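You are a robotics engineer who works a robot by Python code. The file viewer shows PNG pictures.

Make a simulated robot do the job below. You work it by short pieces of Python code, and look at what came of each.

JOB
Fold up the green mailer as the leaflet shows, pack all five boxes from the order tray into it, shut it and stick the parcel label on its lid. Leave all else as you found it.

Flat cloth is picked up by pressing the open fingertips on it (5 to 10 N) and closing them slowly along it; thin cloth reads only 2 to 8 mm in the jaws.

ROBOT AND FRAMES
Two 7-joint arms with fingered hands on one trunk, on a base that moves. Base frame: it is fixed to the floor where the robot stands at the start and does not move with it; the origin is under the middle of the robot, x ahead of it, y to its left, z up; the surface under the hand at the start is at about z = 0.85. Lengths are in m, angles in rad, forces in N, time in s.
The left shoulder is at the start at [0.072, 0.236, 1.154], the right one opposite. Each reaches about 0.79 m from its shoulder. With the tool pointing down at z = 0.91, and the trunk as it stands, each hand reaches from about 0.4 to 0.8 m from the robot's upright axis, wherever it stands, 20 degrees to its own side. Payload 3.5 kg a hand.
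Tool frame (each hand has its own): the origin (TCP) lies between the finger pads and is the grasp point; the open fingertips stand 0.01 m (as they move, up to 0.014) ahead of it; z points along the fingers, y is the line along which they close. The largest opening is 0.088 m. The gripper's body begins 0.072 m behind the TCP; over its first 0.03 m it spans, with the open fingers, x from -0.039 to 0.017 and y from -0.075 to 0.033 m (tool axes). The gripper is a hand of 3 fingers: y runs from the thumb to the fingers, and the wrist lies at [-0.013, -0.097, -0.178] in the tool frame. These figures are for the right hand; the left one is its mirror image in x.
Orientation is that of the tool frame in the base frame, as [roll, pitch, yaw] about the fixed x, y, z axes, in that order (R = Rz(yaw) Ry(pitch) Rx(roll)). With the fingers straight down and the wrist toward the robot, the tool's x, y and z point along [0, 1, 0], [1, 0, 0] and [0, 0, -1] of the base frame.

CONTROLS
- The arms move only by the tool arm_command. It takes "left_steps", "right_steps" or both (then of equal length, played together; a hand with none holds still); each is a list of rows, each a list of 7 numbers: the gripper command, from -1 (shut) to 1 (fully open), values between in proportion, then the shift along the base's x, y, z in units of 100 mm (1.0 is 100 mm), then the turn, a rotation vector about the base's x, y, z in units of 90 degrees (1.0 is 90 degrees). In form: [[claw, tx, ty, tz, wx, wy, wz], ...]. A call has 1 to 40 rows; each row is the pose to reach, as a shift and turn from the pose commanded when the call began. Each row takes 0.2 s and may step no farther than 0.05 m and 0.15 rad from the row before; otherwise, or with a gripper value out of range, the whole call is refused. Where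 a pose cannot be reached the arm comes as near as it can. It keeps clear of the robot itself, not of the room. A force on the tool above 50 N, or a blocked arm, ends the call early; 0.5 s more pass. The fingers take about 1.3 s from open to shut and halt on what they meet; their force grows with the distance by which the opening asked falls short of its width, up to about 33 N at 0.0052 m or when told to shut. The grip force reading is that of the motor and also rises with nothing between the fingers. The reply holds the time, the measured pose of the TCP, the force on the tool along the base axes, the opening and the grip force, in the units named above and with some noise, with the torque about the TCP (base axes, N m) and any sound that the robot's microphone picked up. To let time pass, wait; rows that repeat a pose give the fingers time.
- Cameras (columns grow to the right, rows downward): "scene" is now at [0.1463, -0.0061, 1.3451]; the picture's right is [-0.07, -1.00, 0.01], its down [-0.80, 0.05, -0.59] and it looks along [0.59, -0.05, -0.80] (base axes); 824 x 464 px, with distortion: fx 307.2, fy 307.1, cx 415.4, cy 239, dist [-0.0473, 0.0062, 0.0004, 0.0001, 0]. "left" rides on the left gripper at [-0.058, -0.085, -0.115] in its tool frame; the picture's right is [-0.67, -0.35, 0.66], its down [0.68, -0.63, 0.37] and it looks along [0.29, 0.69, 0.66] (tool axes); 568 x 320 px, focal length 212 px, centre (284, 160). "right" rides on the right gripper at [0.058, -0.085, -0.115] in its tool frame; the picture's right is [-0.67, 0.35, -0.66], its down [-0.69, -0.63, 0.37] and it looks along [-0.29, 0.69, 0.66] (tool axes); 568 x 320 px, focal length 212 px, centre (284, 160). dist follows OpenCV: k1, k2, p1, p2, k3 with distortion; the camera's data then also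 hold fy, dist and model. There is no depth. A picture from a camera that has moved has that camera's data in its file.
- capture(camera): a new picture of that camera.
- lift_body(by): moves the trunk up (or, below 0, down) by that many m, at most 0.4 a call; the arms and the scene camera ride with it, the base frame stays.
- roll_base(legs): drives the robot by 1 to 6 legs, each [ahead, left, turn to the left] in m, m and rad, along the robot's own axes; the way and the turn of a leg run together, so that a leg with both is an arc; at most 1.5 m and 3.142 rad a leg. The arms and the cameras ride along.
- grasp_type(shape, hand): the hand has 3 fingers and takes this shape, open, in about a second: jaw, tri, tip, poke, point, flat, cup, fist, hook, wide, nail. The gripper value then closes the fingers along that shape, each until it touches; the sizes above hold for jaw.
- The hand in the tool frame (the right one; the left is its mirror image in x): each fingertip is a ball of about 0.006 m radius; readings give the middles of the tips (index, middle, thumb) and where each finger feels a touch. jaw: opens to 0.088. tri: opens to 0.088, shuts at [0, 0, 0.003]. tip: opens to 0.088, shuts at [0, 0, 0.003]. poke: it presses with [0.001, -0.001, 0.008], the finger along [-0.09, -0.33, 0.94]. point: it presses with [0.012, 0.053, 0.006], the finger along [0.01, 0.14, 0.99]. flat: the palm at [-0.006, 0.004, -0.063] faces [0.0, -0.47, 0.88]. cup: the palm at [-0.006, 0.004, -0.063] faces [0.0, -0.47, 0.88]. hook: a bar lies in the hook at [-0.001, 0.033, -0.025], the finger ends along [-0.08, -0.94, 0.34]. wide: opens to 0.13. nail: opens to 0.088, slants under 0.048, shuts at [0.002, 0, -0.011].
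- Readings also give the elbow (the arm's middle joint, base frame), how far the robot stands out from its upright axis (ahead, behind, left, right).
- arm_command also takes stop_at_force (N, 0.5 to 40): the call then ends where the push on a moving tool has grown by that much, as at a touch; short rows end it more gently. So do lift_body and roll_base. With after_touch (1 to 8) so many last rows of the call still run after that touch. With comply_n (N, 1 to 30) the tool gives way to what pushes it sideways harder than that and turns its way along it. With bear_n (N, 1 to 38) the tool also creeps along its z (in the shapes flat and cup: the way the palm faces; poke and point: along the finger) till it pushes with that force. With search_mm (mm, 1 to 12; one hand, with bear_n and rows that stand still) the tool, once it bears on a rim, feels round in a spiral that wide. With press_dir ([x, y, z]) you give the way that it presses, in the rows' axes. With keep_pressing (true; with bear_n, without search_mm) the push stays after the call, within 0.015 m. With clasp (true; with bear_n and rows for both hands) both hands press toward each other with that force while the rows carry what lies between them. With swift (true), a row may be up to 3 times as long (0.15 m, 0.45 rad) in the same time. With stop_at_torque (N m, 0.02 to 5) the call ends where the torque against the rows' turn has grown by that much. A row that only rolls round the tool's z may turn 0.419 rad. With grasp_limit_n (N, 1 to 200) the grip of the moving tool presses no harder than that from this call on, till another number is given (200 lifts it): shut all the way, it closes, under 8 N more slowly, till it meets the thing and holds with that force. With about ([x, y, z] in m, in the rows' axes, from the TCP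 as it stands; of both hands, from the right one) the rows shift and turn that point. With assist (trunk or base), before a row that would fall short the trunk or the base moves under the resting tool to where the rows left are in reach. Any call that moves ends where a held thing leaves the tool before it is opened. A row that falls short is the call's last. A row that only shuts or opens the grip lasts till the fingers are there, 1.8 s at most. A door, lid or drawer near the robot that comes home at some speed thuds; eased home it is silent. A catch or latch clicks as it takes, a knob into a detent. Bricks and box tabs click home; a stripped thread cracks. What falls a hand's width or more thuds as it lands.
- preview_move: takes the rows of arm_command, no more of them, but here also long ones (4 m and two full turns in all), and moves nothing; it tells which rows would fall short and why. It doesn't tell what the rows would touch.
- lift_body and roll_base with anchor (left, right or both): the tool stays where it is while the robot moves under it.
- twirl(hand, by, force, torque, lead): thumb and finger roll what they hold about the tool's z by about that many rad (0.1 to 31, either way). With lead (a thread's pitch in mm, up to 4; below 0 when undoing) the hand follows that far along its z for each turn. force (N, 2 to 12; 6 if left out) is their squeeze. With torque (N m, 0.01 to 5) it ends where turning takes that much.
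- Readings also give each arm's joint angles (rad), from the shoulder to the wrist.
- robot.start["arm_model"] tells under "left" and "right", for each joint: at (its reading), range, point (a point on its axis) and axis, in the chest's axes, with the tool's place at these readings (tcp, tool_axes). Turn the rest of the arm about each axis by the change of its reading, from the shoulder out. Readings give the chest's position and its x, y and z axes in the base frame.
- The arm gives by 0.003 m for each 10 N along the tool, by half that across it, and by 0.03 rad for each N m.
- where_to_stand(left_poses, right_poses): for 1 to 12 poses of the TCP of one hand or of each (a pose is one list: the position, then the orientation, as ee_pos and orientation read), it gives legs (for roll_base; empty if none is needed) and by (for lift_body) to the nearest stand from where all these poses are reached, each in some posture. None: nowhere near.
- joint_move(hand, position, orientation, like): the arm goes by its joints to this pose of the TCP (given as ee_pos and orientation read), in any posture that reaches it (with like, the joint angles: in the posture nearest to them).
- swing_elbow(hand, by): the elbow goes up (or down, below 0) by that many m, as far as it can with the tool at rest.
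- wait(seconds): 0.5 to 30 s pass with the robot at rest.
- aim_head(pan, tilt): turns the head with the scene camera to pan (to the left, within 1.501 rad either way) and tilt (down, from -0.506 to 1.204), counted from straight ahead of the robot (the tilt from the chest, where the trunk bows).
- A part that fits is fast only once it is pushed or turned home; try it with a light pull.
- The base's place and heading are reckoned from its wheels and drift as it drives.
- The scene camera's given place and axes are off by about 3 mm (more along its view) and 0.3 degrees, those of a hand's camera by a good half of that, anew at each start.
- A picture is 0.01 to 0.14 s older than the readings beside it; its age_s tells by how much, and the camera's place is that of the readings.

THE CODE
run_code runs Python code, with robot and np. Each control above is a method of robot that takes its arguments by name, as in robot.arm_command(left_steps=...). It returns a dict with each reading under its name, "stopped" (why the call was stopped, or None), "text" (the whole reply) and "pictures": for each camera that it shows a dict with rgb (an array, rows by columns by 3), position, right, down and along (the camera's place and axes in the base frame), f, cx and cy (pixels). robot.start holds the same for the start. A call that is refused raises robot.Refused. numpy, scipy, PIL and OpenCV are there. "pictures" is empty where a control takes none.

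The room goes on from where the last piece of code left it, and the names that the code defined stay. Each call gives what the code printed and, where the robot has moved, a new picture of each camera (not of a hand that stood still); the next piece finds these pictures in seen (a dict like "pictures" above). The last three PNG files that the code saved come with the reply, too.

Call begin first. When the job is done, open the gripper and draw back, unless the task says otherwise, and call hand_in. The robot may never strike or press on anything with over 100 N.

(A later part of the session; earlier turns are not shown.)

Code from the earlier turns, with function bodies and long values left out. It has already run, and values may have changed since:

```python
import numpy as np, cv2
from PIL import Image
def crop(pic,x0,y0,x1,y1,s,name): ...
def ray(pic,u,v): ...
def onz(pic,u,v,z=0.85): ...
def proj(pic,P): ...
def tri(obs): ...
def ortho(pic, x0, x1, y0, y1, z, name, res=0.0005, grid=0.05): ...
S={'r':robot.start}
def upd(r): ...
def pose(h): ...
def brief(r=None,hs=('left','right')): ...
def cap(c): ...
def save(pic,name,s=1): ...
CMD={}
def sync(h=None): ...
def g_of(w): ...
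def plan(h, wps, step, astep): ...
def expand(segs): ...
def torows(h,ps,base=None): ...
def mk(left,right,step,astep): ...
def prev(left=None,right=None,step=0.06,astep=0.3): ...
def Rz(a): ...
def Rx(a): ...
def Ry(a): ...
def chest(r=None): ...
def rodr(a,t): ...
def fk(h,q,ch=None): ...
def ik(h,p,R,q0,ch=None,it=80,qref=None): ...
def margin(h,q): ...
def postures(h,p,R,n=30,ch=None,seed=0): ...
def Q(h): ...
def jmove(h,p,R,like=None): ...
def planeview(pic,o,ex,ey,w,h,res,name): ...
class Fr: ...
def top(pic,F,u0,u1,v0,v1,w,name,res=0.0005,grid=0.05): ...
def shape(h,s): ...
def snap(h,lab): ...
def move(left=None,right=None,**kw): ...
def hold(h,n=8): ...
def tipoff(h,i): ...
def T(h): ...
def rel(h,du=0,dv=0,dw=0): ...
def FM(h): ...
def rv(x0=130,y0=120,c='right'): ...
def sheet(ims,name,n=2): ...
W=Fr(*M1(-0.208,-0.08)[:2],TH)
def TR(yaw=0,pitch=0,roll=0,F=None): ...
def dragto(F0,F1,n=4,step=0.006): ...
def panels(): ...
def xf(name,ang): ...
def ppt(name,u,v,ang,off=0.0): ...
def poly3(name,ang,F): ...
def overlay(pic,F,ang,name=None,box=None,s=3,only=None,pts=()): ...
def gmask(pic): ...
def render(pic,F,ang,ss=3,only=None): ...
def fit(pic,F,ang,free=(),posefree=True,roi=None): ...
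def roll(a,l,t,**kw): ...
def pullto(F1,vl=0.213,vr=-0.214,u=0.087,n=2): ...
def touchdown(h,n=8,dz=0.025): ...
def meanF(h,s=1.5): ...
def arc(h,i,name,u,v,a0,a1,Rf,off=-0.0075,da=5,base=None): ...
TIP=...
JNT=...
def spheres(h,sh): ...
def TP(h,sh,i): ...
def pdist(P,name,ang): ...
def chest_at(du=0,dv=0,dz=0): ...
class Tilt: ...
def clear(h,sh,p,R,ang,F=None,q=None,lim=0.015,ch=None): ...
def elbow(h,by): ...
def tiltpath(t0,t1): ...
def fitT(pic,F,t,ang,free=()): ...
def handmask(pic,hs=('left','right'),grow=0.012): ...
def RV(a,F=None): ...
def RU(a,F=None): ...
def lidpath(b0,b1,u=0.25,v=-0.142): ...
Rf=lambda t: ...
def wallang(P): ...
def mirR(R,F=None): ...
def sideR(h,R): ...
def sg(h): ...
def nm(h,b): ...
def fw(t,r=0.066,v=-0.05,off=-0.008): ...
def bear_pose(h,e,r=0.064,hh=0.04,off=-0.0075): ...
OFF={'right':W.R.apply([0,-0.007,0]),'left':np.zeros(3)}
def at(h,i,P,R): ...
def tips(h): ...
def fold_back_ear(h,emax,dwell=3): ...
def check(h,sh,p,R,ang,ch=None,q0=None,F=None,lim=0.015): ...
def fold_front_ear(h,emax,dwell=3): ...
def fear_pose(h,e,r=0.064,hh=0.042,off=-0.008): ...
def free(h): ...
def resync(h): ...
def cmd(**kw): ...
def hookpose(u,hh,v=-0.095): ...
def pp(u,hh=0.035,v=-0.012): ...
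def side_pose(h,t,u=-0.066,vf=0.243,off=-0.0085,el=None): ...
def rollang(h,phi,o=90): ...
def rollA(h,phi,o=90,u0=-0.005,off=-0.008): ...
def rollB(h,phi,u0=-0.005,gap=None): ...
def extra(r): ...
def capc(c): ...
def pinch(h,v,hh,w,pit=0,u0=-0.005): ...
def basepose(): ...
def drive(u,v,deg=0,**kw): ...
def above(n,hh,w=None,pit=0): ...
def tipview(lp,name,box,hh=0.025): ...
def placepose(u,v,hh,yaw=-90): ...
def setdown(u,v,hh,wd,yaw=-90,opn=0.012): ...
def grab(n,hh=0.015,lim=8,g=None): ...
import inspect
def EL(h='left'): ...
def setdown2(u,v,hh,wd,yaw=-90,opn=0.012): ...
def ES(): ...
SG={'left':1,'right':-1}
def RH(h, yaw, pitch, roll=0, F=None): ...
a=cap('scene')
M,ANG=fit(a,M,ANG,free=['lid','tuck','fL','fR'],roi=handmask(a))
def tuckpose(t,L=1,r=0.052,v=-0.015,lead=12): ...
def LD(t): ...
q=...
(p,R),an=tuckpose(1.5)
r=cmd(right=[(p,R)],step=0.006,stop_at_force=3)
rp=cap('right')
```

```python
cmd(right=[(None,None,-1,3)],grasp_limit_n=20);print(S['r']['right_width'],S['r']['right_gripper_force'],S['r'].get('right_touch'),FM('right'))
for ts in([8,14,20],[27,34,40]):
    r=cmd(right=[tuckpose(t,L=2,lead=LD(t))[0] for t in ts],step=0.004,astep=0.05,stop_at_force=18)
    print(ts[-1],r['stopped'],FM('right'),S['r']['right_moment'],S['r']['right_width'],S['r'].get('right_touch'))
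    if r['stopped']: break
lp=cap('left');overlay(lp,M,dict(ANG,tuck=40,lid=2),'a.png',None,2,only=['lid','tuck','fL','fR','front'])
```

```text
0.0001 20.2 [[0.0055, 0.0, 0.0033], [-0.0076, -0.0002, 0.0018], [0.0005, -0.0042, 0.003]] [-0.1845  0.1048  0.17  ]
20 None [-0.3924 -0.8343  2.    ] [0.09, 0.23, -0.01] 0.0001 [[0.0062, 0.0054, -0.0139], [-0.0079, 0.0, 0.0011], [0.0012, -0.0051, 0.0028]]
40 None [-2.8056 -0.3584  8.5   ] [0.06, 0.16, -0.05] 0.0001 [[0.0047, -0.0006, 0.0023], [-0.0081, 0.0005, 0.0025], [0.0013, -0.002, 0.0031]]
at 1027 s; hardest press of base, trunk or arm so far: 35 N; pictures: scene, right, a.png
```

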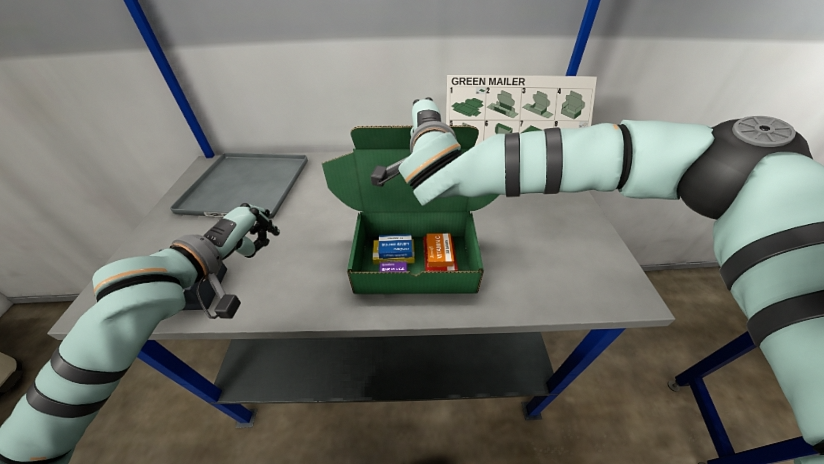

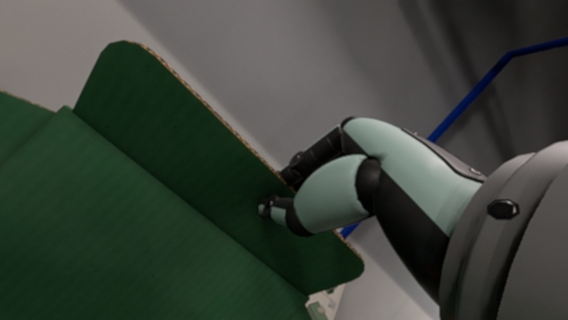

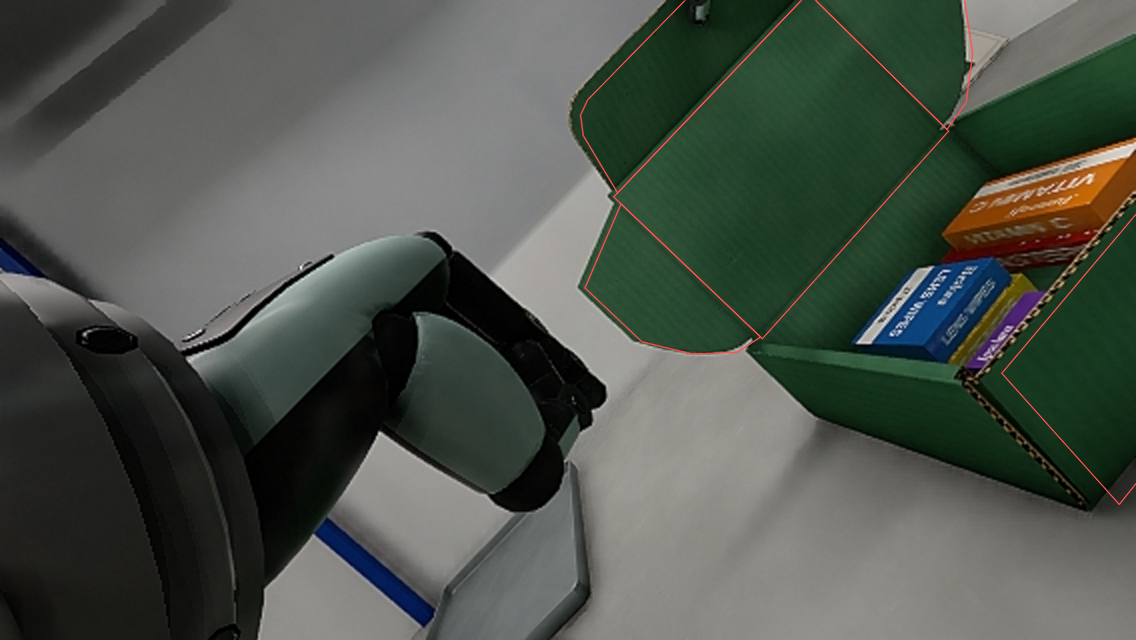

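```python
for ts in([48,56,64],[72,80,90]):
    r=cmd(right=[tuckpose(t,L=4,lead=LD(t))[0] for t in ts],step=0.005,astep=0.05,stop_at_force=12)
    print(ts[-1],r['stopped'],FM('right'),S['r']['right_moment'],S['r']['right_width'],S['r'].get('right_touch'))
    if r['stopped']: break
lp=cap('left');overlay(lp,M,dict(ANG,tuck=90,lid=4),'a.png',None,2,only=['lid','tuck','fL','fR','front'])
if not r['stopped']:
    r=cmd(right=[tuckpose(t,L=2,lead=LD(t))[0] for t in (80,70,64)],step=0.005,astep=0.05)
    print(FM('right'),S['r']['right_moment'])
    cmd(right=[(None,None,g_of(0.04),3)])
    p,R=CMD['right'];cmd(right=[(p+R.apply([0,0,-0.05]),R),(M(-0.09,-0.24,0.24),RH('right',20,40))],step=0.02)
    a=cap('scene')
    M,ANG=fit(a,M,dict(ANG,tuck=62),free=['lid','tuck'],roi=handmask(a))
    overlay(a,M,ANG,'b.png',(290,80,540,320),4)
```

```text
64 None [-1.1432  1.1371  7.7   ] [-0.03, -0.01, 0.01] 0.0001 [[0.0047, 0.0012, 0.0023], [-0.0109, 0.0009, 0.0022], [0.0016, -0.0023, 0.0014]]
90 None [-2.2667  1.4498  7.    ] [-0.04, -0.09, -0.02] 0.0001 [[0.0053, 0.0012, 0.0039], [-0.0102, -0.0006, 0.0034], [0.0009, -0.0035, 0.0017]]
[ 0.1594 -0.5784  1.3   ] [0.0, -0.01, 0.0]
fit 3179 [ 0.1706 -0.0427] -1.06 {'lid': np.float64(0.9), 'tuck': np.float64(60.7)}
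at 1039 s; hardest press of base, trunk or arm so far: 35 N; pictures: scene, right, a.png, b.png
```

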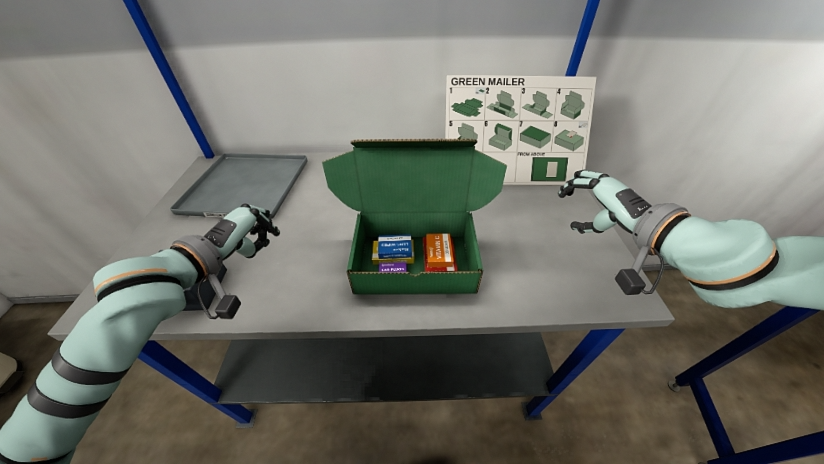

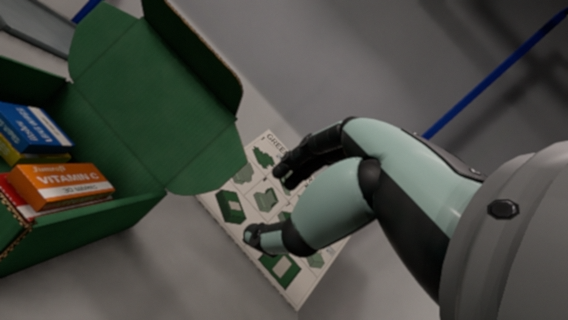

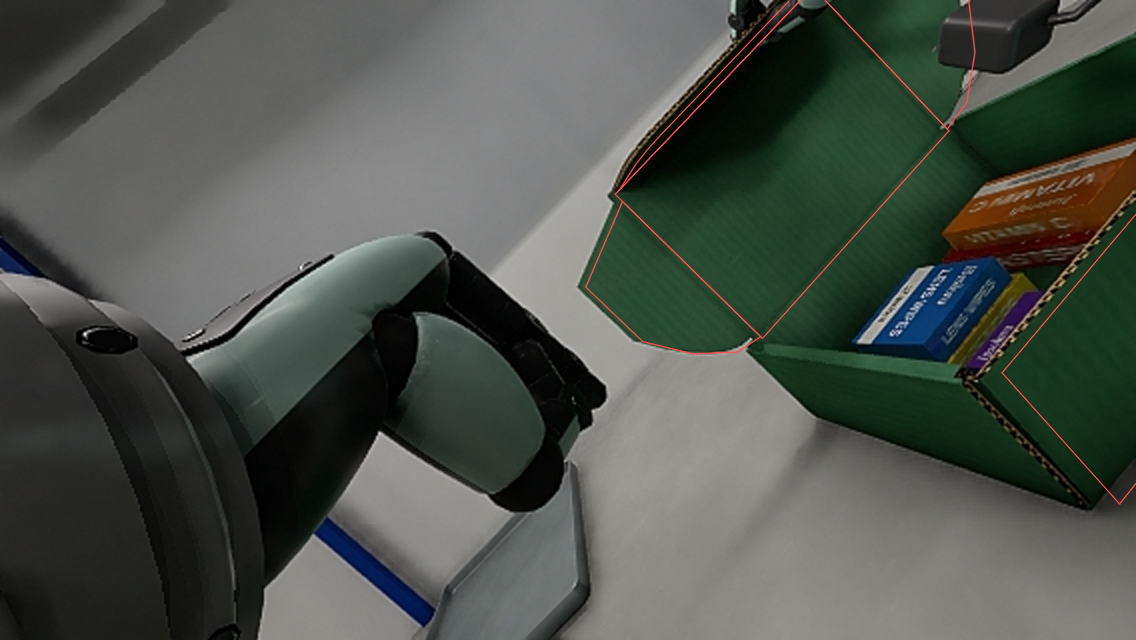

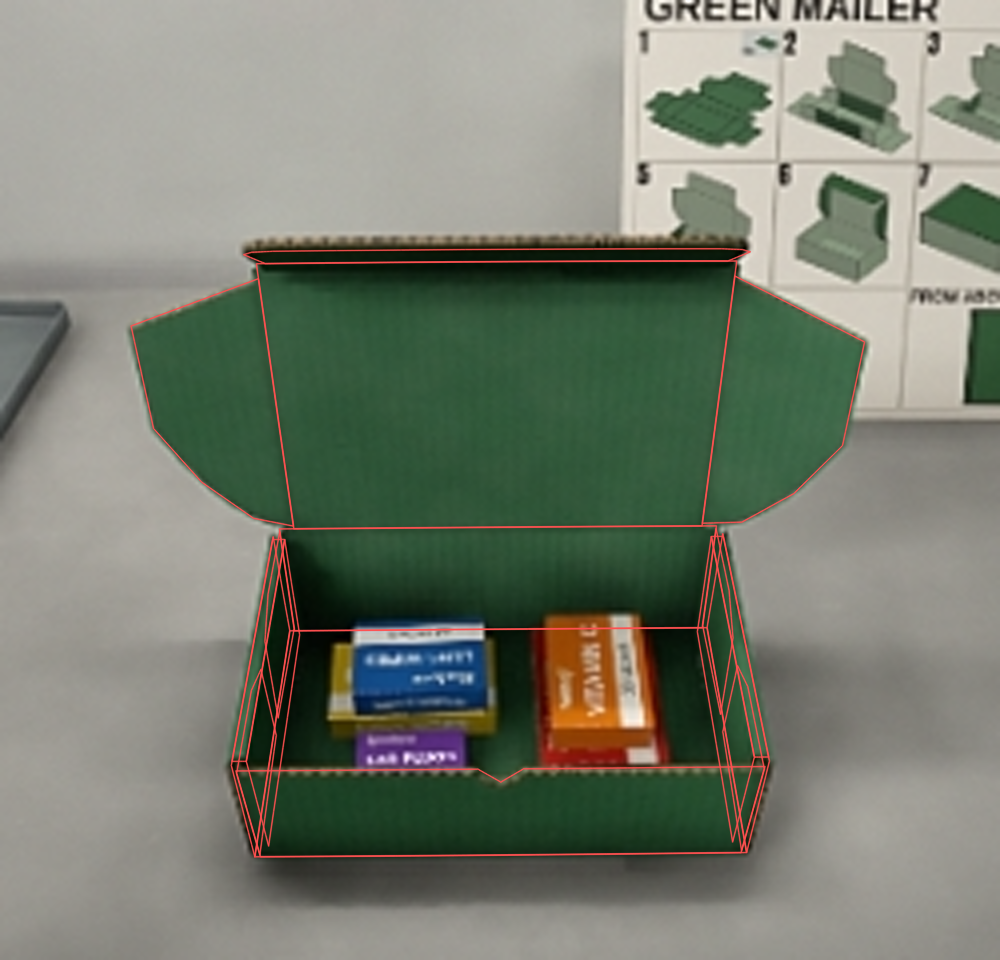

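```python
def boxdist(P,lo,hi):
    return np.linalg.norm(np.maximum(0,np.maximum(np.array(lo)-P,P-np.array(hi))),axis=1)
CONT={'red':((-0.036,-0.088,0),(0.07,-0.016,0.025)),'orange':((-0.028,-0.081,0),(0.06,-0.024,0.047)),'yellow':((0,0.005,0),(0.062,0.102,0.025)),'blue':((0.002,0.01,0),(0.058,0.088,0.046)),'purple':((-0.052,0.019,0),(-0.006,0.082,0.024))}
def handP(h,sh,p,R,q=None):
    sp=spheres(h,sh);P=[p+OFF[h]+R.apply(x[1]) for x in sp];rr=[x[2] for x in sp]
    if q is not None:
        pts=fk(h,q)[2]
        for s in np.linspace(0,1,8): P.append(pts[5]*(1-s)+pts[3]*s);rr.append(0.045+0.02*s)
        for s in np.linspace(0,1,6): P.append(pts[1]*(1-s)+pts[3]*s);rr.append(0.065)
    return np.array(P),np.array(rr)
def check2(h,sh,p,R,ang,q0=None,lim=0.012,other=None,cont=False):
    q=check(h,sh,p,R,ang,q0=q0,lim=lim);P,rr=handP(h,sh,p,R,q)
    PW=np.array([W.inv(x) for x in P]);d=(boxdist(PW,(0.01,0.37,0),(0.18,0.53,0.09))-rr).min()
    s=''
    if d<0.06: s+=' dispenser %.3f'%d
    if cont:
        PM=np.array([M.inv(x) for x in P])
        for k,(lo,hi) in CONT.items():
            d=(boxdist(PM,lo,hi)-rr).min()
            if d<0.012: s+=' %s %.3f'%(k,d)
    if other is not None:
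        d=(np.linalg.norm(P[:,None]-other[0][None],axis=2)-rr[:,None]-other[1][None]).min()
        if d<0.06: s+=' other %.3f'%d
    if s: print('     ',s)
    return q
def flappose(h,f,L=None,d=0.052,s=0.262,lead=None,roll=75):
    n='fL' if h=='left' else 'fR'
    if L is None: L=2+8*np.sin(np.radians(np.clip((f-(0 if h=='left' else 15))*2.4,0,180)))
    if lead is None: lead=float(np.interp(f,[0,40,92],[10,14,-10]))
    an=dict(ANG,lid=L);an[n]=f
    G=M(*ppt(n,s,SG[h]*(0.1195+d),an));R=RH(h,-(f+lead),0,roll)
    return (G-R.apply([0,0,0.003])-OFF[h],R),an
RL=RH('left',80,0);pL=at('left',0,M(-0.056,-0.003,0.010),RL)
qL=check2('left','poke',pL,RL,ANG,cont=True,q0=[1.0,1.0,-0.7,2.0,1.2,-1.4,1.3]);oth=handP('left','poke',pL,RL,qL)
q=Q('right')
for f in(17,35,55,75,92):
    (p,R),an=flappose('right',f);print(f,end=' ');q=check2('right','shut',p,R,an,q0=q,other=oth)
(p,R),an=flappose('right',17)
print(prev(right=[(p+R.apply([0,0,-0.06]),R),(p,R)]+[flappose('right',f)[0] for f in(35,55,75,92)])[:300])
print(prev(left=[(pL+[0,0,0.13],RL),(pL,RL)])[:300])
```

```text
left e 0.000 m 0.89 [ 1.12  0.49 -1.01  1.24  1.78 -1.14 -0.32] {'index-floor': 1, 'thumb-front': 10, 'index-table': 3}
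       red 0.008 orange 0.001 purple 0.006
17 right e 0.000 m 0.04 [ 1.04  1.   -1.08  1.55  0.02 -0.36  2.96] {'index-fR': -2, 'middle-fR': -2, 'thumb-fR': -1}
35 right e 0.000 m 0.04 [ 0.82  0.81 -0.8   1.78  0.14 -1.06  2.96] {'index-fR': -2, 'middle-fR': -3, 'thumb-fR': -1}
55 right e 0.000 m 0.04 [ 0.71  0.54 -0.65  1.82  0.05 -1.45  2.96] {'index-fR': -2, 'middle-fR': -3, 'thumb-fR': -1}
75 right e 0.000 m 0.04 [ 0.7   0.28 -0.57  1.74 -0.12 -1.64  2.96] {'index-fR': -2, 'middle-fR': -2, 'thumb-fR': -1}
92 right e 0.000 m 0.04 [ 0.73  0.06 -0.47  1.59 -0.33 -1.71  2.96] {'index-fR': -2, 'middle-fR': -2, 'thumb-fR': -1}
every row is in reach
right fingertips at the last pose, as now bent (base frame): [[0.527, -0.491, 1.035], [0.522, -0.49, 1.021], [0.53, -0.438, 1.03]]
every row is in reach
right fingertips at the last pose, as now bent (base frame): [[0.527, -0.491, 1.035], [0.522, -0.49, 1.021], [0.53, -0.438, 1.03]]
every row is in reach
left fingertips at the last pose, as now bent (base frame): [[0.461, -0.33, 0.861], [0.471, -0.328, 0.904], [0.458, -0.327, 0.898]]
every row is in reach
left fingertips at the last pose, as now bent (base frame): [[0.461, -0.33, 0.861], [0.471, -0.328, 0.904], [0.458, -0.327, 0.898]]
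at 1039 s; hardest press of base, trunk or arm so far: 35 N; pictures: scene
```

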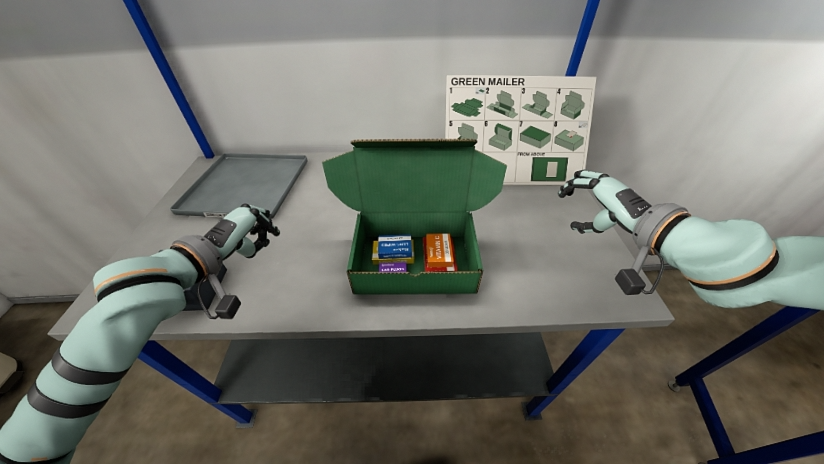

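```python
for yaw,pit,roll,u,v in[(90,0,0,-0.056,-0.003),(90,0,-5,-0.056,-0.003),(95,-5,0,-0.057,-0.008),(95,-8,-3,-0.056,-0.008)]:
    RL=RH('left',yaw,pit,roll);pL=at('left',0,M(u,v,0.010),RL);print(yaw,pit,roll)
    qL=check2('left','poke',pL,RL,ANG,cont=True,q0=[1.0,1.0,-0.7,2.0,1.2,-1.4,1.3],lim=0.02)
oth=handP('left','poke',pL,RL,qL)
for roll in(55,65):
    q=[0.5,1.0,-0.5,1.7,0.5,-0.8,2.0]
    for f in(17,55,92):
        (p,R),an=flappose('right',f,roll=roll);print(roll,f,end=' ');q=check2('right','shut',p,R,an,q0=q,other=oth,lim=0.03)
```

```text
90 0 0
left e 0.000 m 0.85 [ 1.15  0.45 -1.    1.13  1.94 -1.25 -0.54] {'index-floor': 1, 'thumb-front': 16, 'palm-front': 17, 'index-table': 3}
       red 0.009 orange 0.006 purple 0.004
90 0 -5
left e 0.000 m 0.89 [ 1.13  0.49 -1.03  1.23  1.84 -1.16 -0.53] {'index-floor': 1, 'thumb-floor': 20, 'index-front': 15, 'thumb-front': 12, 'palm-front': 11, 'index-table': 3}
       red 0.011 orange 0.009 purple 0.005
95 -5 0
left e 0.000 m 0.79 [ 1.2   0.39 -1.02  1.05  1.95 -1.36 -0.56] {'index-floor': 1, 'index-front': 16, 'thumb-front': 18, 'palm-front': 14, 'index-table': 3}
       red 0.009 orange 0.009 purple 0.009
95 -8 -3
left e 0.000 m 0.80 [ 1.21  0.4  -1.05  1.11  1.87 -1.33 -0.5 ] {'index-floor': 1, 'index-front': 14, 'thumb-front': 16, 'palm-front': 11, 'index-table': 3}
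       red 0.008 orange 0.010 purple 0.010
55 17 right e 0.000 m 0.95 [ 0.93  0.83 -0.64  1.56  0.91 -0.9   1.92] {'index-fR': -2, 'middle-fR': -3, 'thumb-fR': -1, 'palm-fR': 27}
55 55 right e 0.000 m 0.29 [ 0.82  0.48 -0.55  1.79  0.46 -1.8   2.72] {'index-fR': -1, 'middle-fR': -3, 'thumb-fR': -1, 'palm-fR': 25}
55 92 right e 0.000 m 0.04 [ 0.91  0.13 -0.49  1.55  0.23 -2.15  2.96] {'index-fR': -3, 'middle-fR': -1, 'thumb-fR': -1, 'palm-fR': 30}
       other 0.037
65 17 right e 0.000 m 0.95 [ 0.84  0.81 -0.6   1.56  0.8  -0.69  1.94] {'index-fR': -2, 'middle-fR': -3, 'thumb-fR': -1}
65 55 right e 0.000 m 0.42 [ 0.67  0.34 -0.43  1.82  0.15 -1.54  2.58] {'index-fR': -2, 'middle-fR': -3, 'thumb-fR': -1, 'palm-fR': 30}
65 92 right e 0.000 m 0.15 [ 0.79  0.03 -0.42  1.59 -0.15 -1.87  2.85] {'index-fR': -2, 'middle-fR': -1, 'thumb-fR': -1}
       other 0.036
at 1039 s; hardest press of base, trunk or arm so far: 35 N; pictures: none, as the robot has not moved
```

```python
RL=RH('left',95,-6,-2);pL=at('left',0,M(-0.056,-0.008,0.010),RL)
check2('left','poke',pL+[0,0,0.095],RL,ANG,q0=qL,lim=0.04)
P=[(at('left',0,M(-0.10,0.10,0.14),RH('left',70,5)),RH('left',70,5)),(at('left',0,M(-0.07,-0.008,0.11),RL),RL),(pL+[0,0,0.085],RL)]
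t=prev(left=P)
if 'every row' in t: cmd(left=P);print(Q('left'),ES())
(p,R),an=flappose('right',18,roll=68,L=1)
P=[(p+R.apply([0,0,-0.07]),R,g_of(0.05))]
t=prev(right=P)
if 'every row' in t: cmd(right=P);print(Q('right'),ES())
lp=cap('left');rp=cap('right')
A=overlay(lp,M,ANG,None,None,2,only=['floor','front','iR','iL'],pts=[M(-0.056,-0.008,0.003)]);B=overlay(rp,M,ANG,None,None,2,only=['lid','tuck','fR','oR','front'])
Image.fromarray(np.vstack([A,B])).save('a.png')
```

```text
left e 0.000 m 0.83 [ 1.33  0.5  -1.    1.23  2.03 -1.47 -0.35] {'index-front': 34, 'wrist-tuck': 33, 'arm-tuck': 39}
every row is in reach
left fingertips at the last pose, as now bent (base frame): [[0.459, -0.335, 0.946], [0.467, -0.339, 0.989], [0.455, -0.335, 0.983]]
[ 1.248  0.459 -0.873  1.262  1.944 -1.574 -0.298] {'left': [-0.064, 0.246, 0.25], 'right': [-0.285, -0.549, 0.424]}
every row is in reach
right fingertips at the last pose, as now bent (base frame): [[0.525, -0.586, 1.059], [0.52, -0.591, 1.047], [0.485, -0.551, 1.055]]
[ 1.087  1.258 -1.11   1.756  0.412 -0.422  2.69 ] {'left': [-0.062, 0.243, 0.251], 'right': [-0.195, -0.517, 0.318]}
at 1047 s; hardest press of base, trunk or arm so far: 35 N; pictures: scene, right, left, a.png
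```

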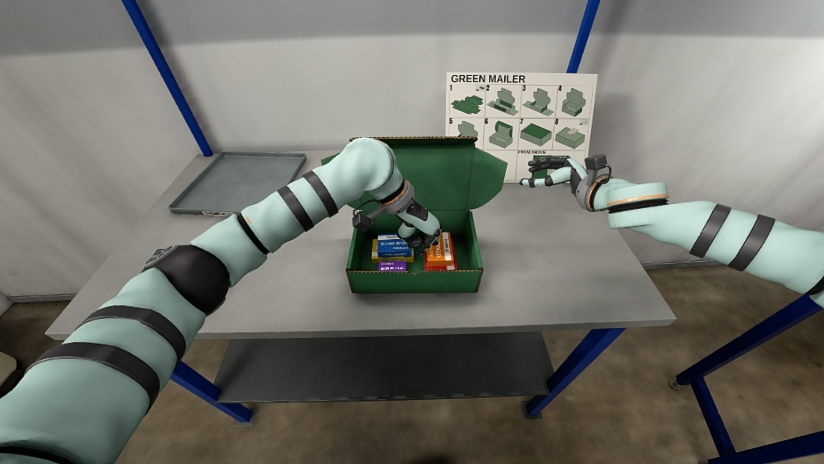

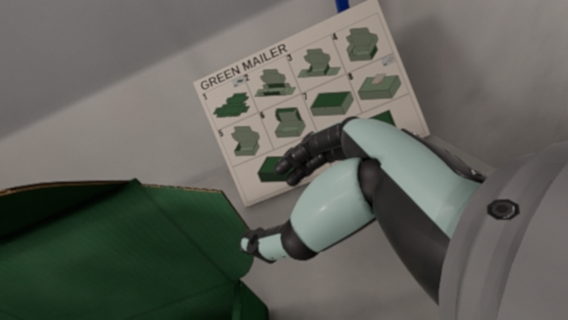

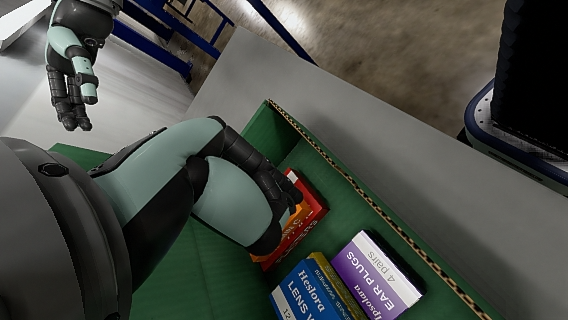

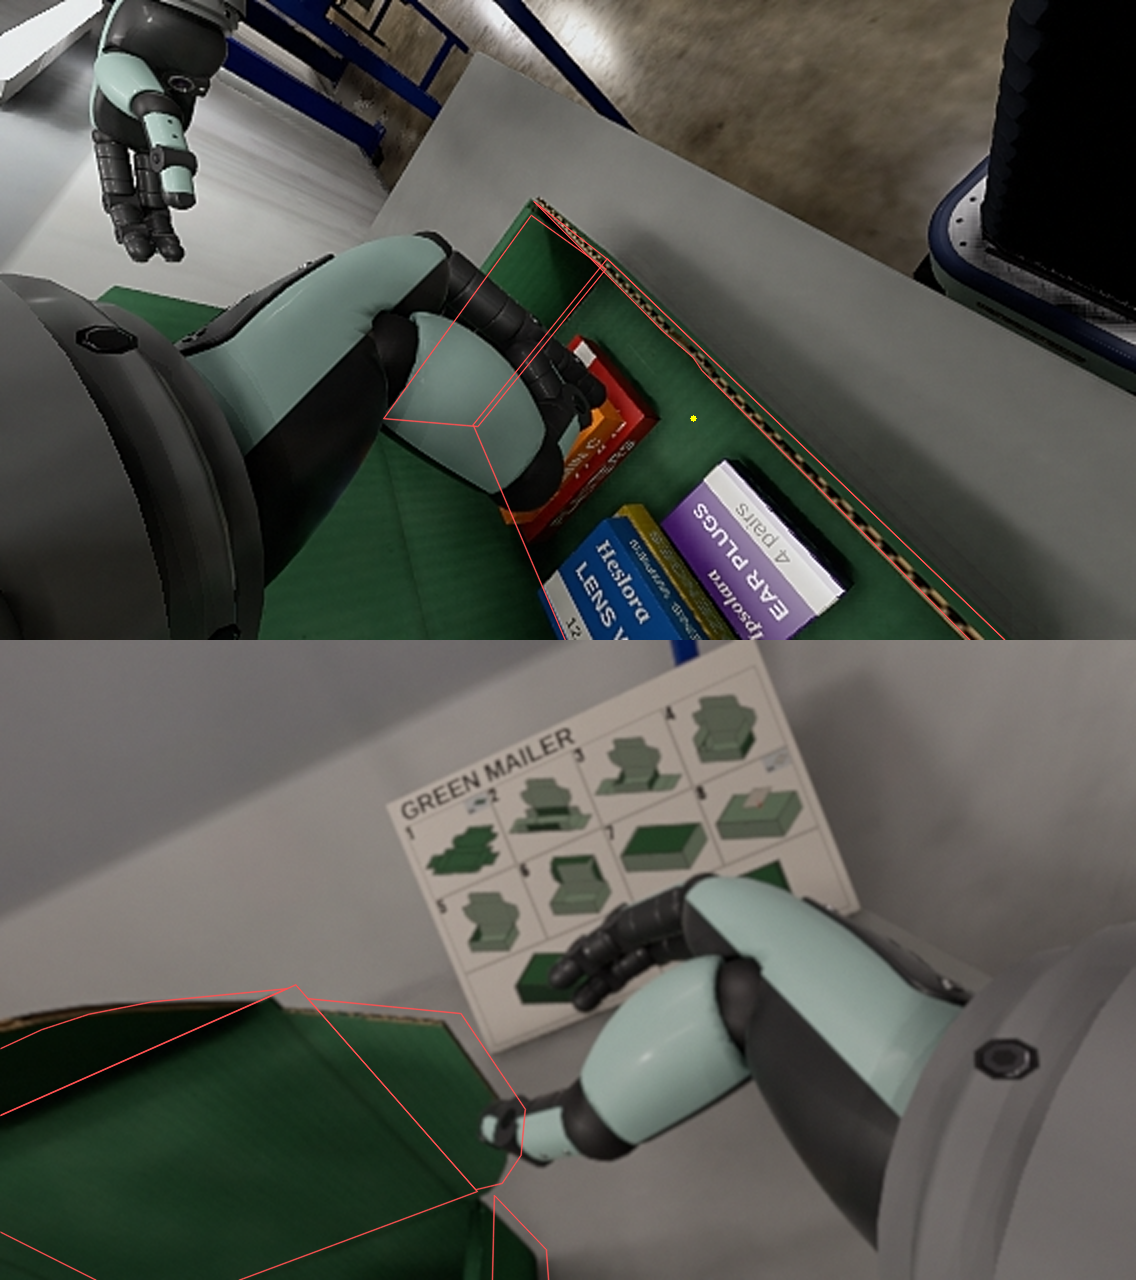

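```python
roi=np.ones((320,568));roi[112:,268:]=0;roi[222:268,234:]=0
MR,an2=fit(rp,M,ANG,free=['fR','lid','tuck'],roi=roi)
print(M.inv(MR.o),np.degrees(MR.th-M.th))
overlay(rp,MR,an2,'a.png',(0,120,330,320),3,only=['lid','tuck','fR','oR','front','back','sR'])
```

```text
fit 123 [ 0.1675 -0.0345] -0.29 {'fR': np.float64(17.6), 'lid': np.float64(2.3), 'tuck': np.float64(55.8)}
[-0.0033  0.0082  0.    ] 0.7716117495784927
at 1047 s; hardest press of base, trunk or arm so far: 35 N; pictures: a.png
```

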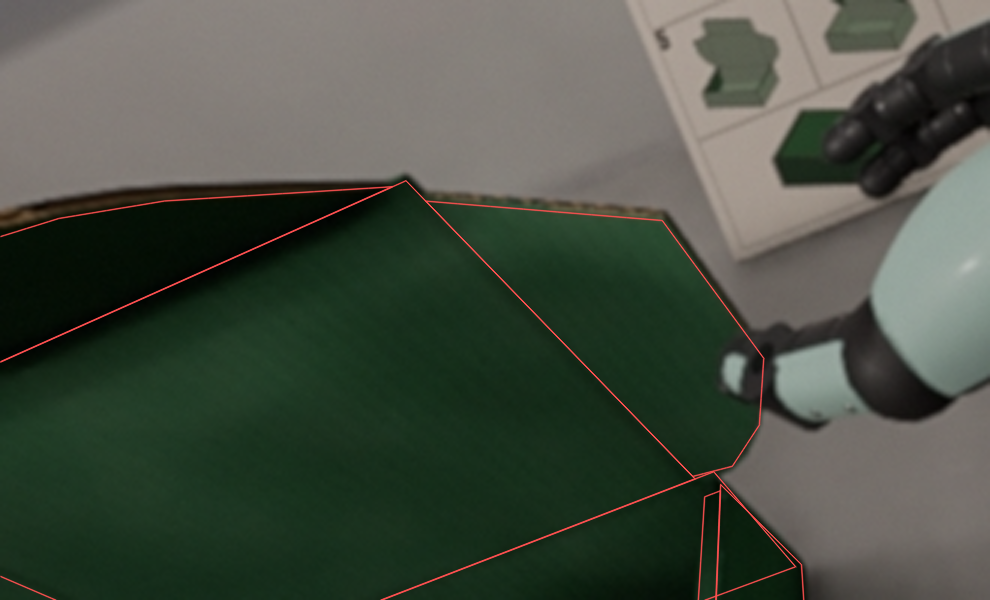

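```python
OFF['right']=M.R.apply([0.002,-0.009,0])
r=cmd(left=[(pL+[0,0,0.012],RL)],step=0.005,stop_at_force=3);print(r['stopped'],T('left')[0])
assert not r['stopped']
touchdown('left',14)
(p,R),an=flappose('right',18,roll=68,L=1)
r=cmd(right=[(p,R)],step=0.006,stop_at_force=3);print(r['stopped'],T('right'))
assert not r['stopped']
cmd(right=[(None,None,-1,3)],grasp_limit_n=20);print(S['r']['right_width'],S['r'].get('right_touch'),FM('right'),FM('left'))
for fs in([24,30,36],[43,49,55]):
    r=cmd(right=[flappose('right',f,roll=68)[0] for f in fs],step=0.004,astep=0.05,stop_at_force=10)
    print(fs[-1],r['stopped'],FM('right'),S['r']['right_moment'],FM('left'),S['r'].get('right_touch'),Q('right'))
    if r['stopped']: break
a=cap('scene');overlay(a,M,flappose('right',55)[1],'a.png',(290,80,590,320),3.5)
```

```text
None [-0.0559 -0.0088  0.0223]
left down [0.0096 0.0516 0.0452] [ 1.753  -2.5368 11.68  ] [ 1.129  0.368 -0.883  1.129  1.805 -1.447 -0.482]
None [[ 0.1074 -0.1806  0.1831]
 [ 0.1039 -0.1847  0.17  ]
 [ 0.0519 -0.1523  0.1796]]
0.0 [[0.0055, -0.0014, 0.0031], [-0.0077, 0.0005, 0.0019], [0.0015, -0.0042, 0.003]] [0.1244 0.0756 0.06  ] [ 0.4353  0.4926 14.02  ]
36 None [ 0.6688 -1.6831  1.4   ] [-0.01, -0.06, 0.03] [ 0.0979 -1.1137 14.8   ] [[0.0035, -0.001, 0.0038], [-0.0102, 0.0008, 0.0028], [-0.0003, -0.0039, 0.0029]] [ 0.745  0.675 -0.586  1.829  0.326 -1.229  2.639]
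55 None [ 0.2859 -4.0692 -0.4   ] [0.01, -0.05, -0.01] [ 0.2849  3.4998 13.8   ] [[0.0042, 0.0007, 0.0026], [-0.0097, -0.0002, 0.0029], [0.0004, -0.0029, 0.0018]] [ 0.651  0.337 -0.433  1.854  0.089 -1.52   2.611]
at 1064 s; hardest press of base, trunk or arm so far: 35 N; pictures: scene, right, left, a.png
```

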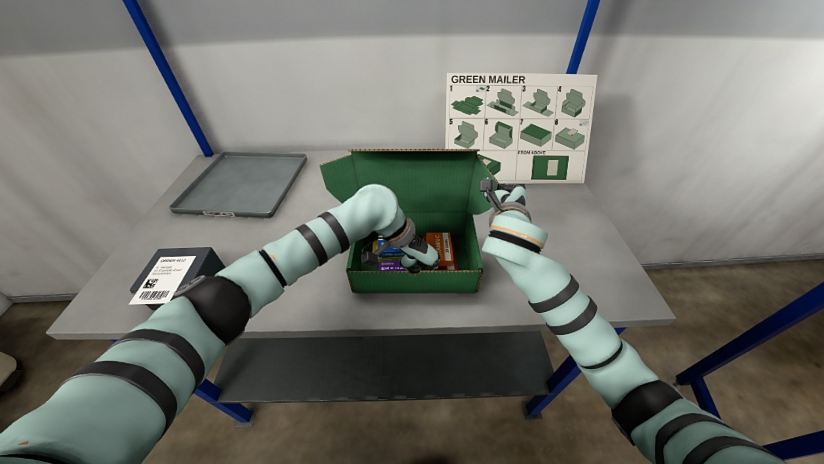

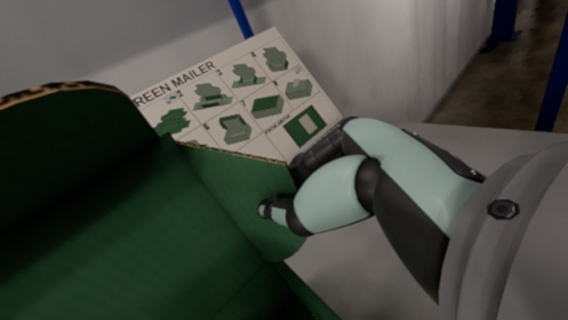

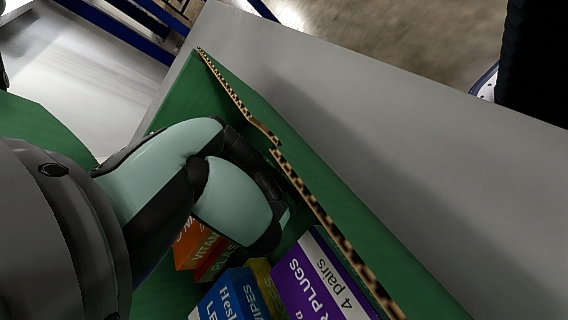

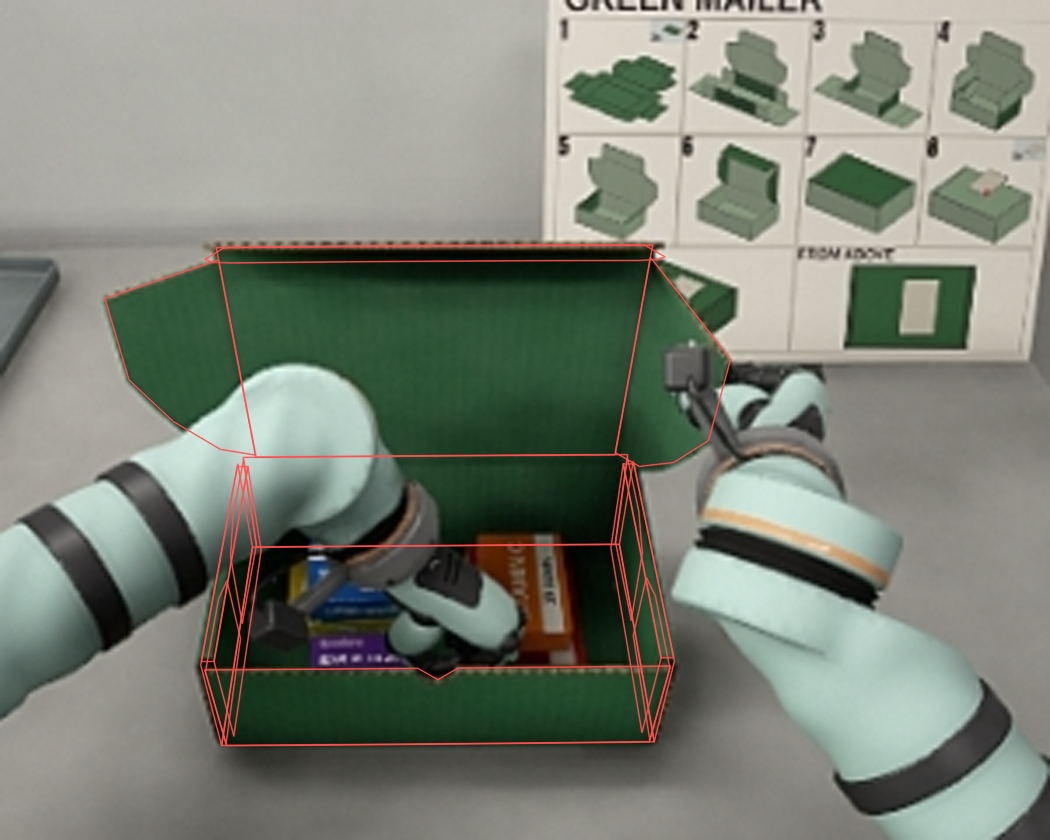

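```python
r=cmd(right=[flappose('right',f,roll=68)[0] for f in (63,72,81,90)],step=0.005,astep=0.06,stop_at_force=8)
print(r['stopped'],FM('right'),S['r']['right_moment'],FM('left'),Q('right'))
a=cap('scene');overlay(a,M,flappose('right',90)[1],'a.png',(290,80,590,320),3.5)
if not r['stopped']:
    r=cmd(right=[flappose('right',f,roll=68,L=1.5,lead=ld)[0] for f,ld in ((80,-6),(70,-3),(61,0))],step=0.006,astep=0.08);print(FM('right'))
    cmd(right=[(None,None,g_of(0.04),3)])
    p,R=CMD['right'];cmd(right=[(p+R.apply([0,0,-0.05]),R),(M(-0.09,-0.25,0.22),RH('right',20,30))],step=0.02)
    cmd(left=[(pL+[0,0,0.03],RL)],step=0.006);cmd(left=[(pL+[0,0,0.09],RL),(at('left',0,M(-0.10,0.10,0.14),RH('left',70,5)),RH('left',70,5)),(M(-0.09,0.25,0.22),RH('left',20,30))])
    a=cap('scene')
    M,ANG=fit(a,M,dict(ANG,fR=60),free=['lid','fR','fL'],roi=handmask(a))
    overlay(a,M,ANG,'b.png',(290,80,540,320),4);print(Q('left'),Q('right'),ES())
```

```text
None [ 0.2889 -6.3495 -0.2   ] [-0.01, -0.02, -0.16] [ 1.9508  3.8528 14.5   ] [ 0.74   0.005 -0.401  1.63  -0.25  -1.794  2.812]
[ 0.5351 -0.0607 -1.6   ]
  resync left [  1.3   1.5 -10.1]
fit 3298 [ 0.1701 -0.0408] -1.1 {'lid': np.float64(2.2), 'fR': np.float64(60.7), 'fL': np.float64(5.2)}
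[ 0.38   1.204 -0.124  2.307  1.038 -1.079  0.963] [ 0.602  1.491 -0.48   2.281  0.862 -0.805  1.204] {'left': [-0.261, 0.482, 0.234], 'right': [-0.287, -0.561, 0.321]}
at 1082 s; hardest press of base, trunk or arm so far: 35 N; pictures: scene, right, left, a.png, b.png
```

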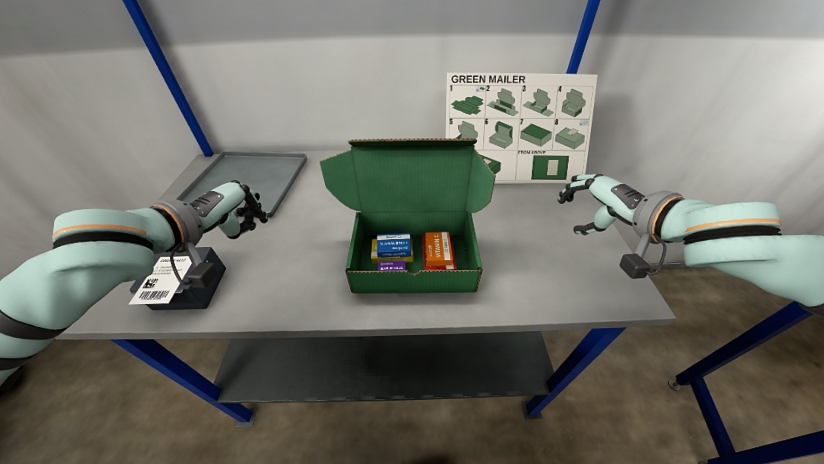

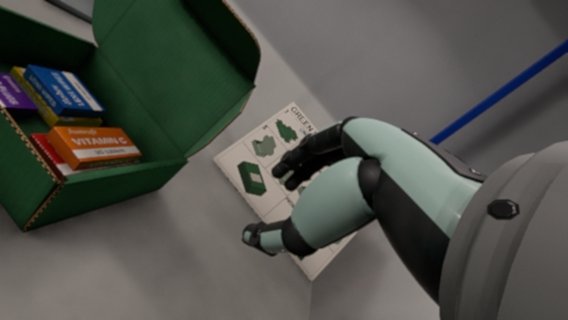

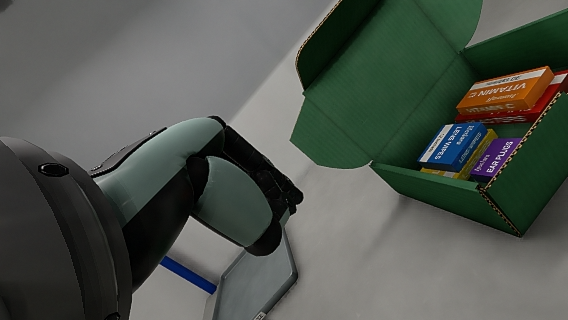

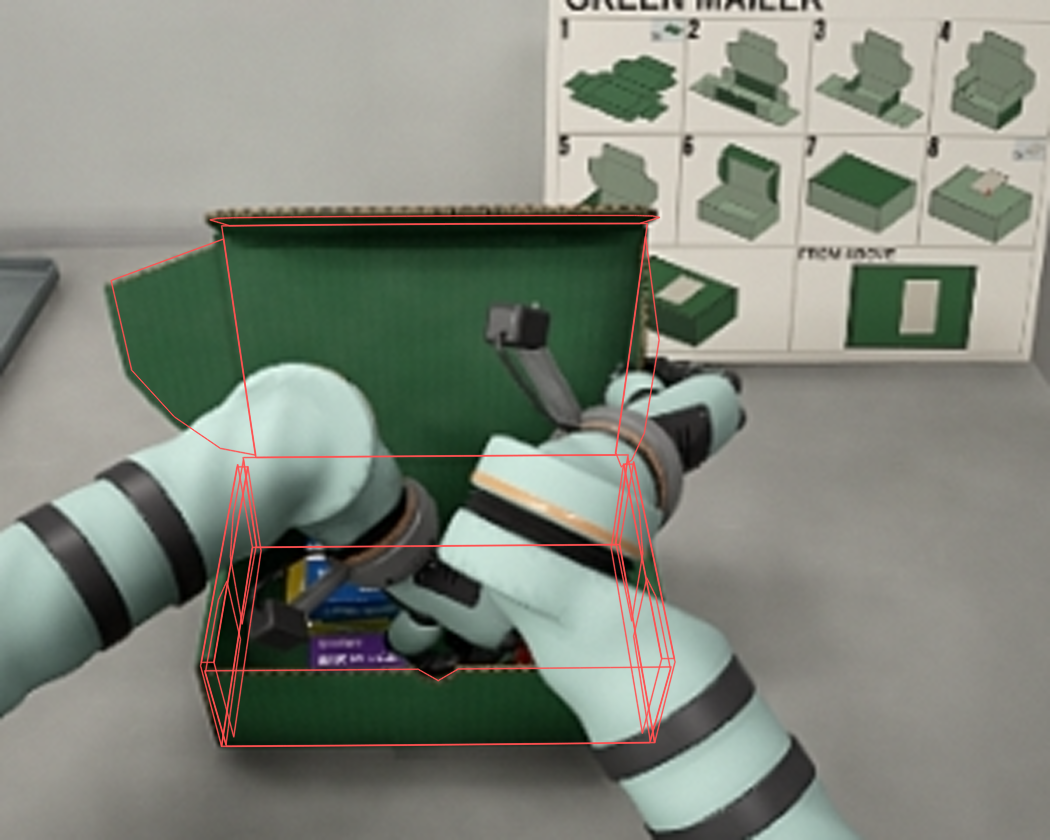

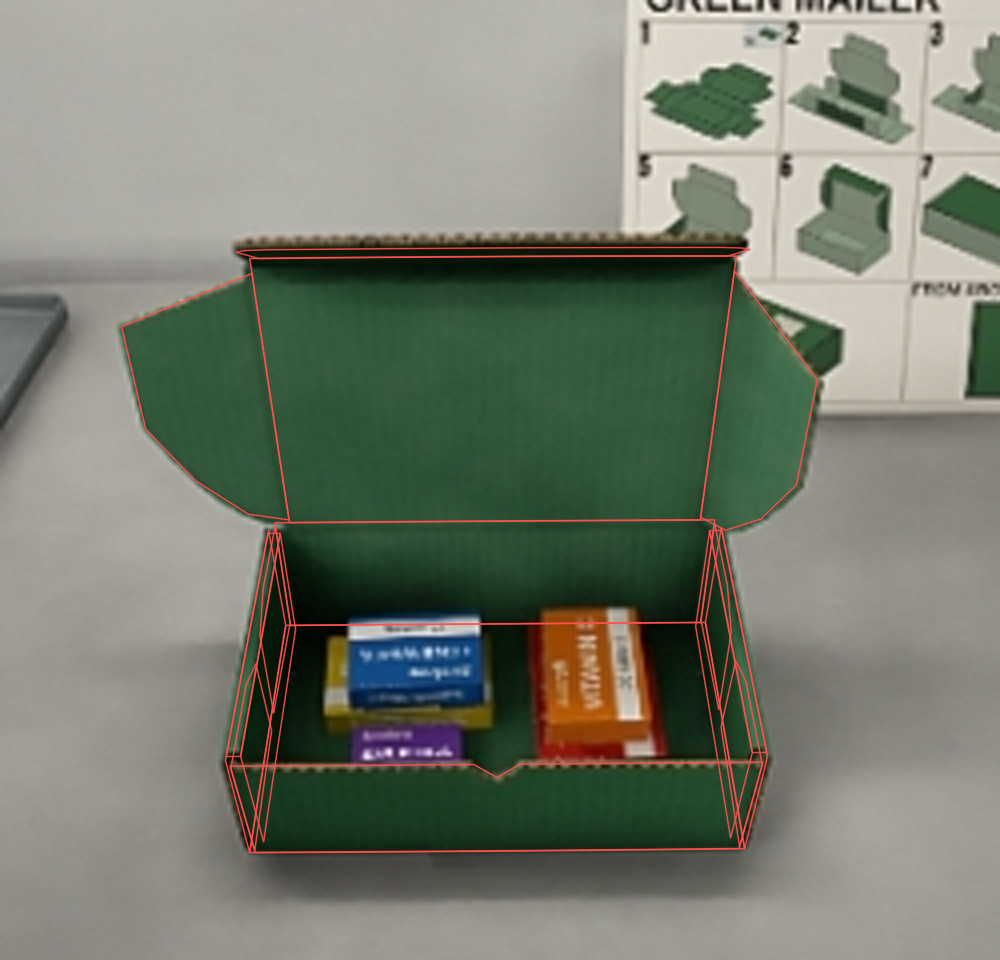

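```python
ANG['fL']=2.0
shape('right','poke');shape('left','jaw')
for yaw,pit,roll,u,v in[(95,-6,-2,-0.057,-0.012),(90,-6,-2,-0.058,-0.025),(85,-6,-2,-0.058,-0.025)]:
    RRh=RH('right',yaw,pit,roll);pR=at('right',0,M(u,v,0.010),RRh);print(yaw,pit,roll)
    qR=check2('right','poke',pR,RRh,ANG,cont=True,q0=[1.13,0.37,-0.88,1.13,1.8,-1.45,-0.48],lim=0.02)
RRh=RH('right',90,-6,-2);pR=at('right',0,M(-0.058,-0.025,0.010),RRh)
qR=check2('right','poke',pR,RRh,ANG,q0=qR);oth=handP('right','poke',pR,RRh,qR)
q=[0.84,0.81,-0.6,1.56,0.8,-0.69,1.94]
for f in(2,20,55,90):
    (p,R),an=flappose('left',f,roll=68);print(f,end=' ');q=check2('left','shut',p,R,an,q0=q,other=oth,lim=0.02)
(p,R),an=flappose('left',2,roll=68)
q=check2('left','jaw',p+R.apply([0,0,-0.06]),R,an,q0=[0.84,0.81,-0.6,1.56,0.8,-0.69,1.94])
print(prev(left=[(p+R.apply([0,0,-0.06]),R),(p,R)]+[flappose('left',f,roll=68)[0] for f in(20,35,55,75,90)])[:200])
```

```text
95 -6 -2
right e 0.000 m 0.76 [ 1.13  0.36 -0.88  1.11  1.82 -1.46 -0.51] {'index-floor': 0, 'index-front': 14, 'thumb-front': 16, 'palm-front': 12, 'index-table': 3}
       purple 0.006
90 -6 -2
right e 0.000 m 0.81 [ 1.1   0.41 -0.88  1.19  1.77 -1.43 -0.41] {'index-floor': 0, 'index-front': 16, 'thumb-front': 13, 'palm-front': 13, 'index-table': 3}
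       purple 0.009
85 -6 -2
right e 0.000 m 0.83 [ 1.09  0.43 -0.89  1.24  1.72 -1.38 -0.31] {'index-floor': 0, 'index-front': 19, 'thumb-front': 11, 'palm-front': 14, 'index-table': 3}
       purple 0.010
right e 0.000 m 0.82 [ 1.1   0.41 -0.89  1.19  1.78 -1.42 -0.41] {'index-floor': 0, 'index-table': 3}
2 left e 0.000 m 0.87 [ 1.01  0.95 -0.85  1.29  2.   -0.39  0.77] {'index-fL': -2, 'middle-fL': -2, 'thumb-fL': -1}
20 left e 0.000 m 0.29 [ 1.76  1.07 -2.12  1.69  2.57  0.67  0.47] {'index-fL': -1, 'middle-fL': -3, 'thumb-fL': -1}
55 left e 0.000 m 0.05 [ 1.52  0.94 -1.67  1.88  2.82  1.62 -0.33] {'index-fL': -2, 'middle-fL': -3, 'thumb-fL': -1}
90 left e 0.000 m 0.04 [ 1.61  0.66 -1.69  1.68  2.82  2.12 -0.47] {'index-fL': -2, 'middle-fL': -2, 'thumb-fL': -1}
left e 0.000 m 0.74 [ 0.93  1.03 -0.7   1.3   2.12 -0.54  0.7 ] {}
every row is in reach
left fingertips at the last pose, as now bent (base frame): [[0.61, -0.194, 1.035], [0.606, -0.19, 1.022], [0.566, -0.281, 1.031]]
every row is in reach
left fingertips at the last pose, as now bent (base frame): [[0.61, -0.194, 1.035], [0.606, -0.19, 1.022], [0.566, -0.281, 1.031]]
at 1085 s; hardest press of base, trunk or arm so far: 35 N; pictures: scene, right, left
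```

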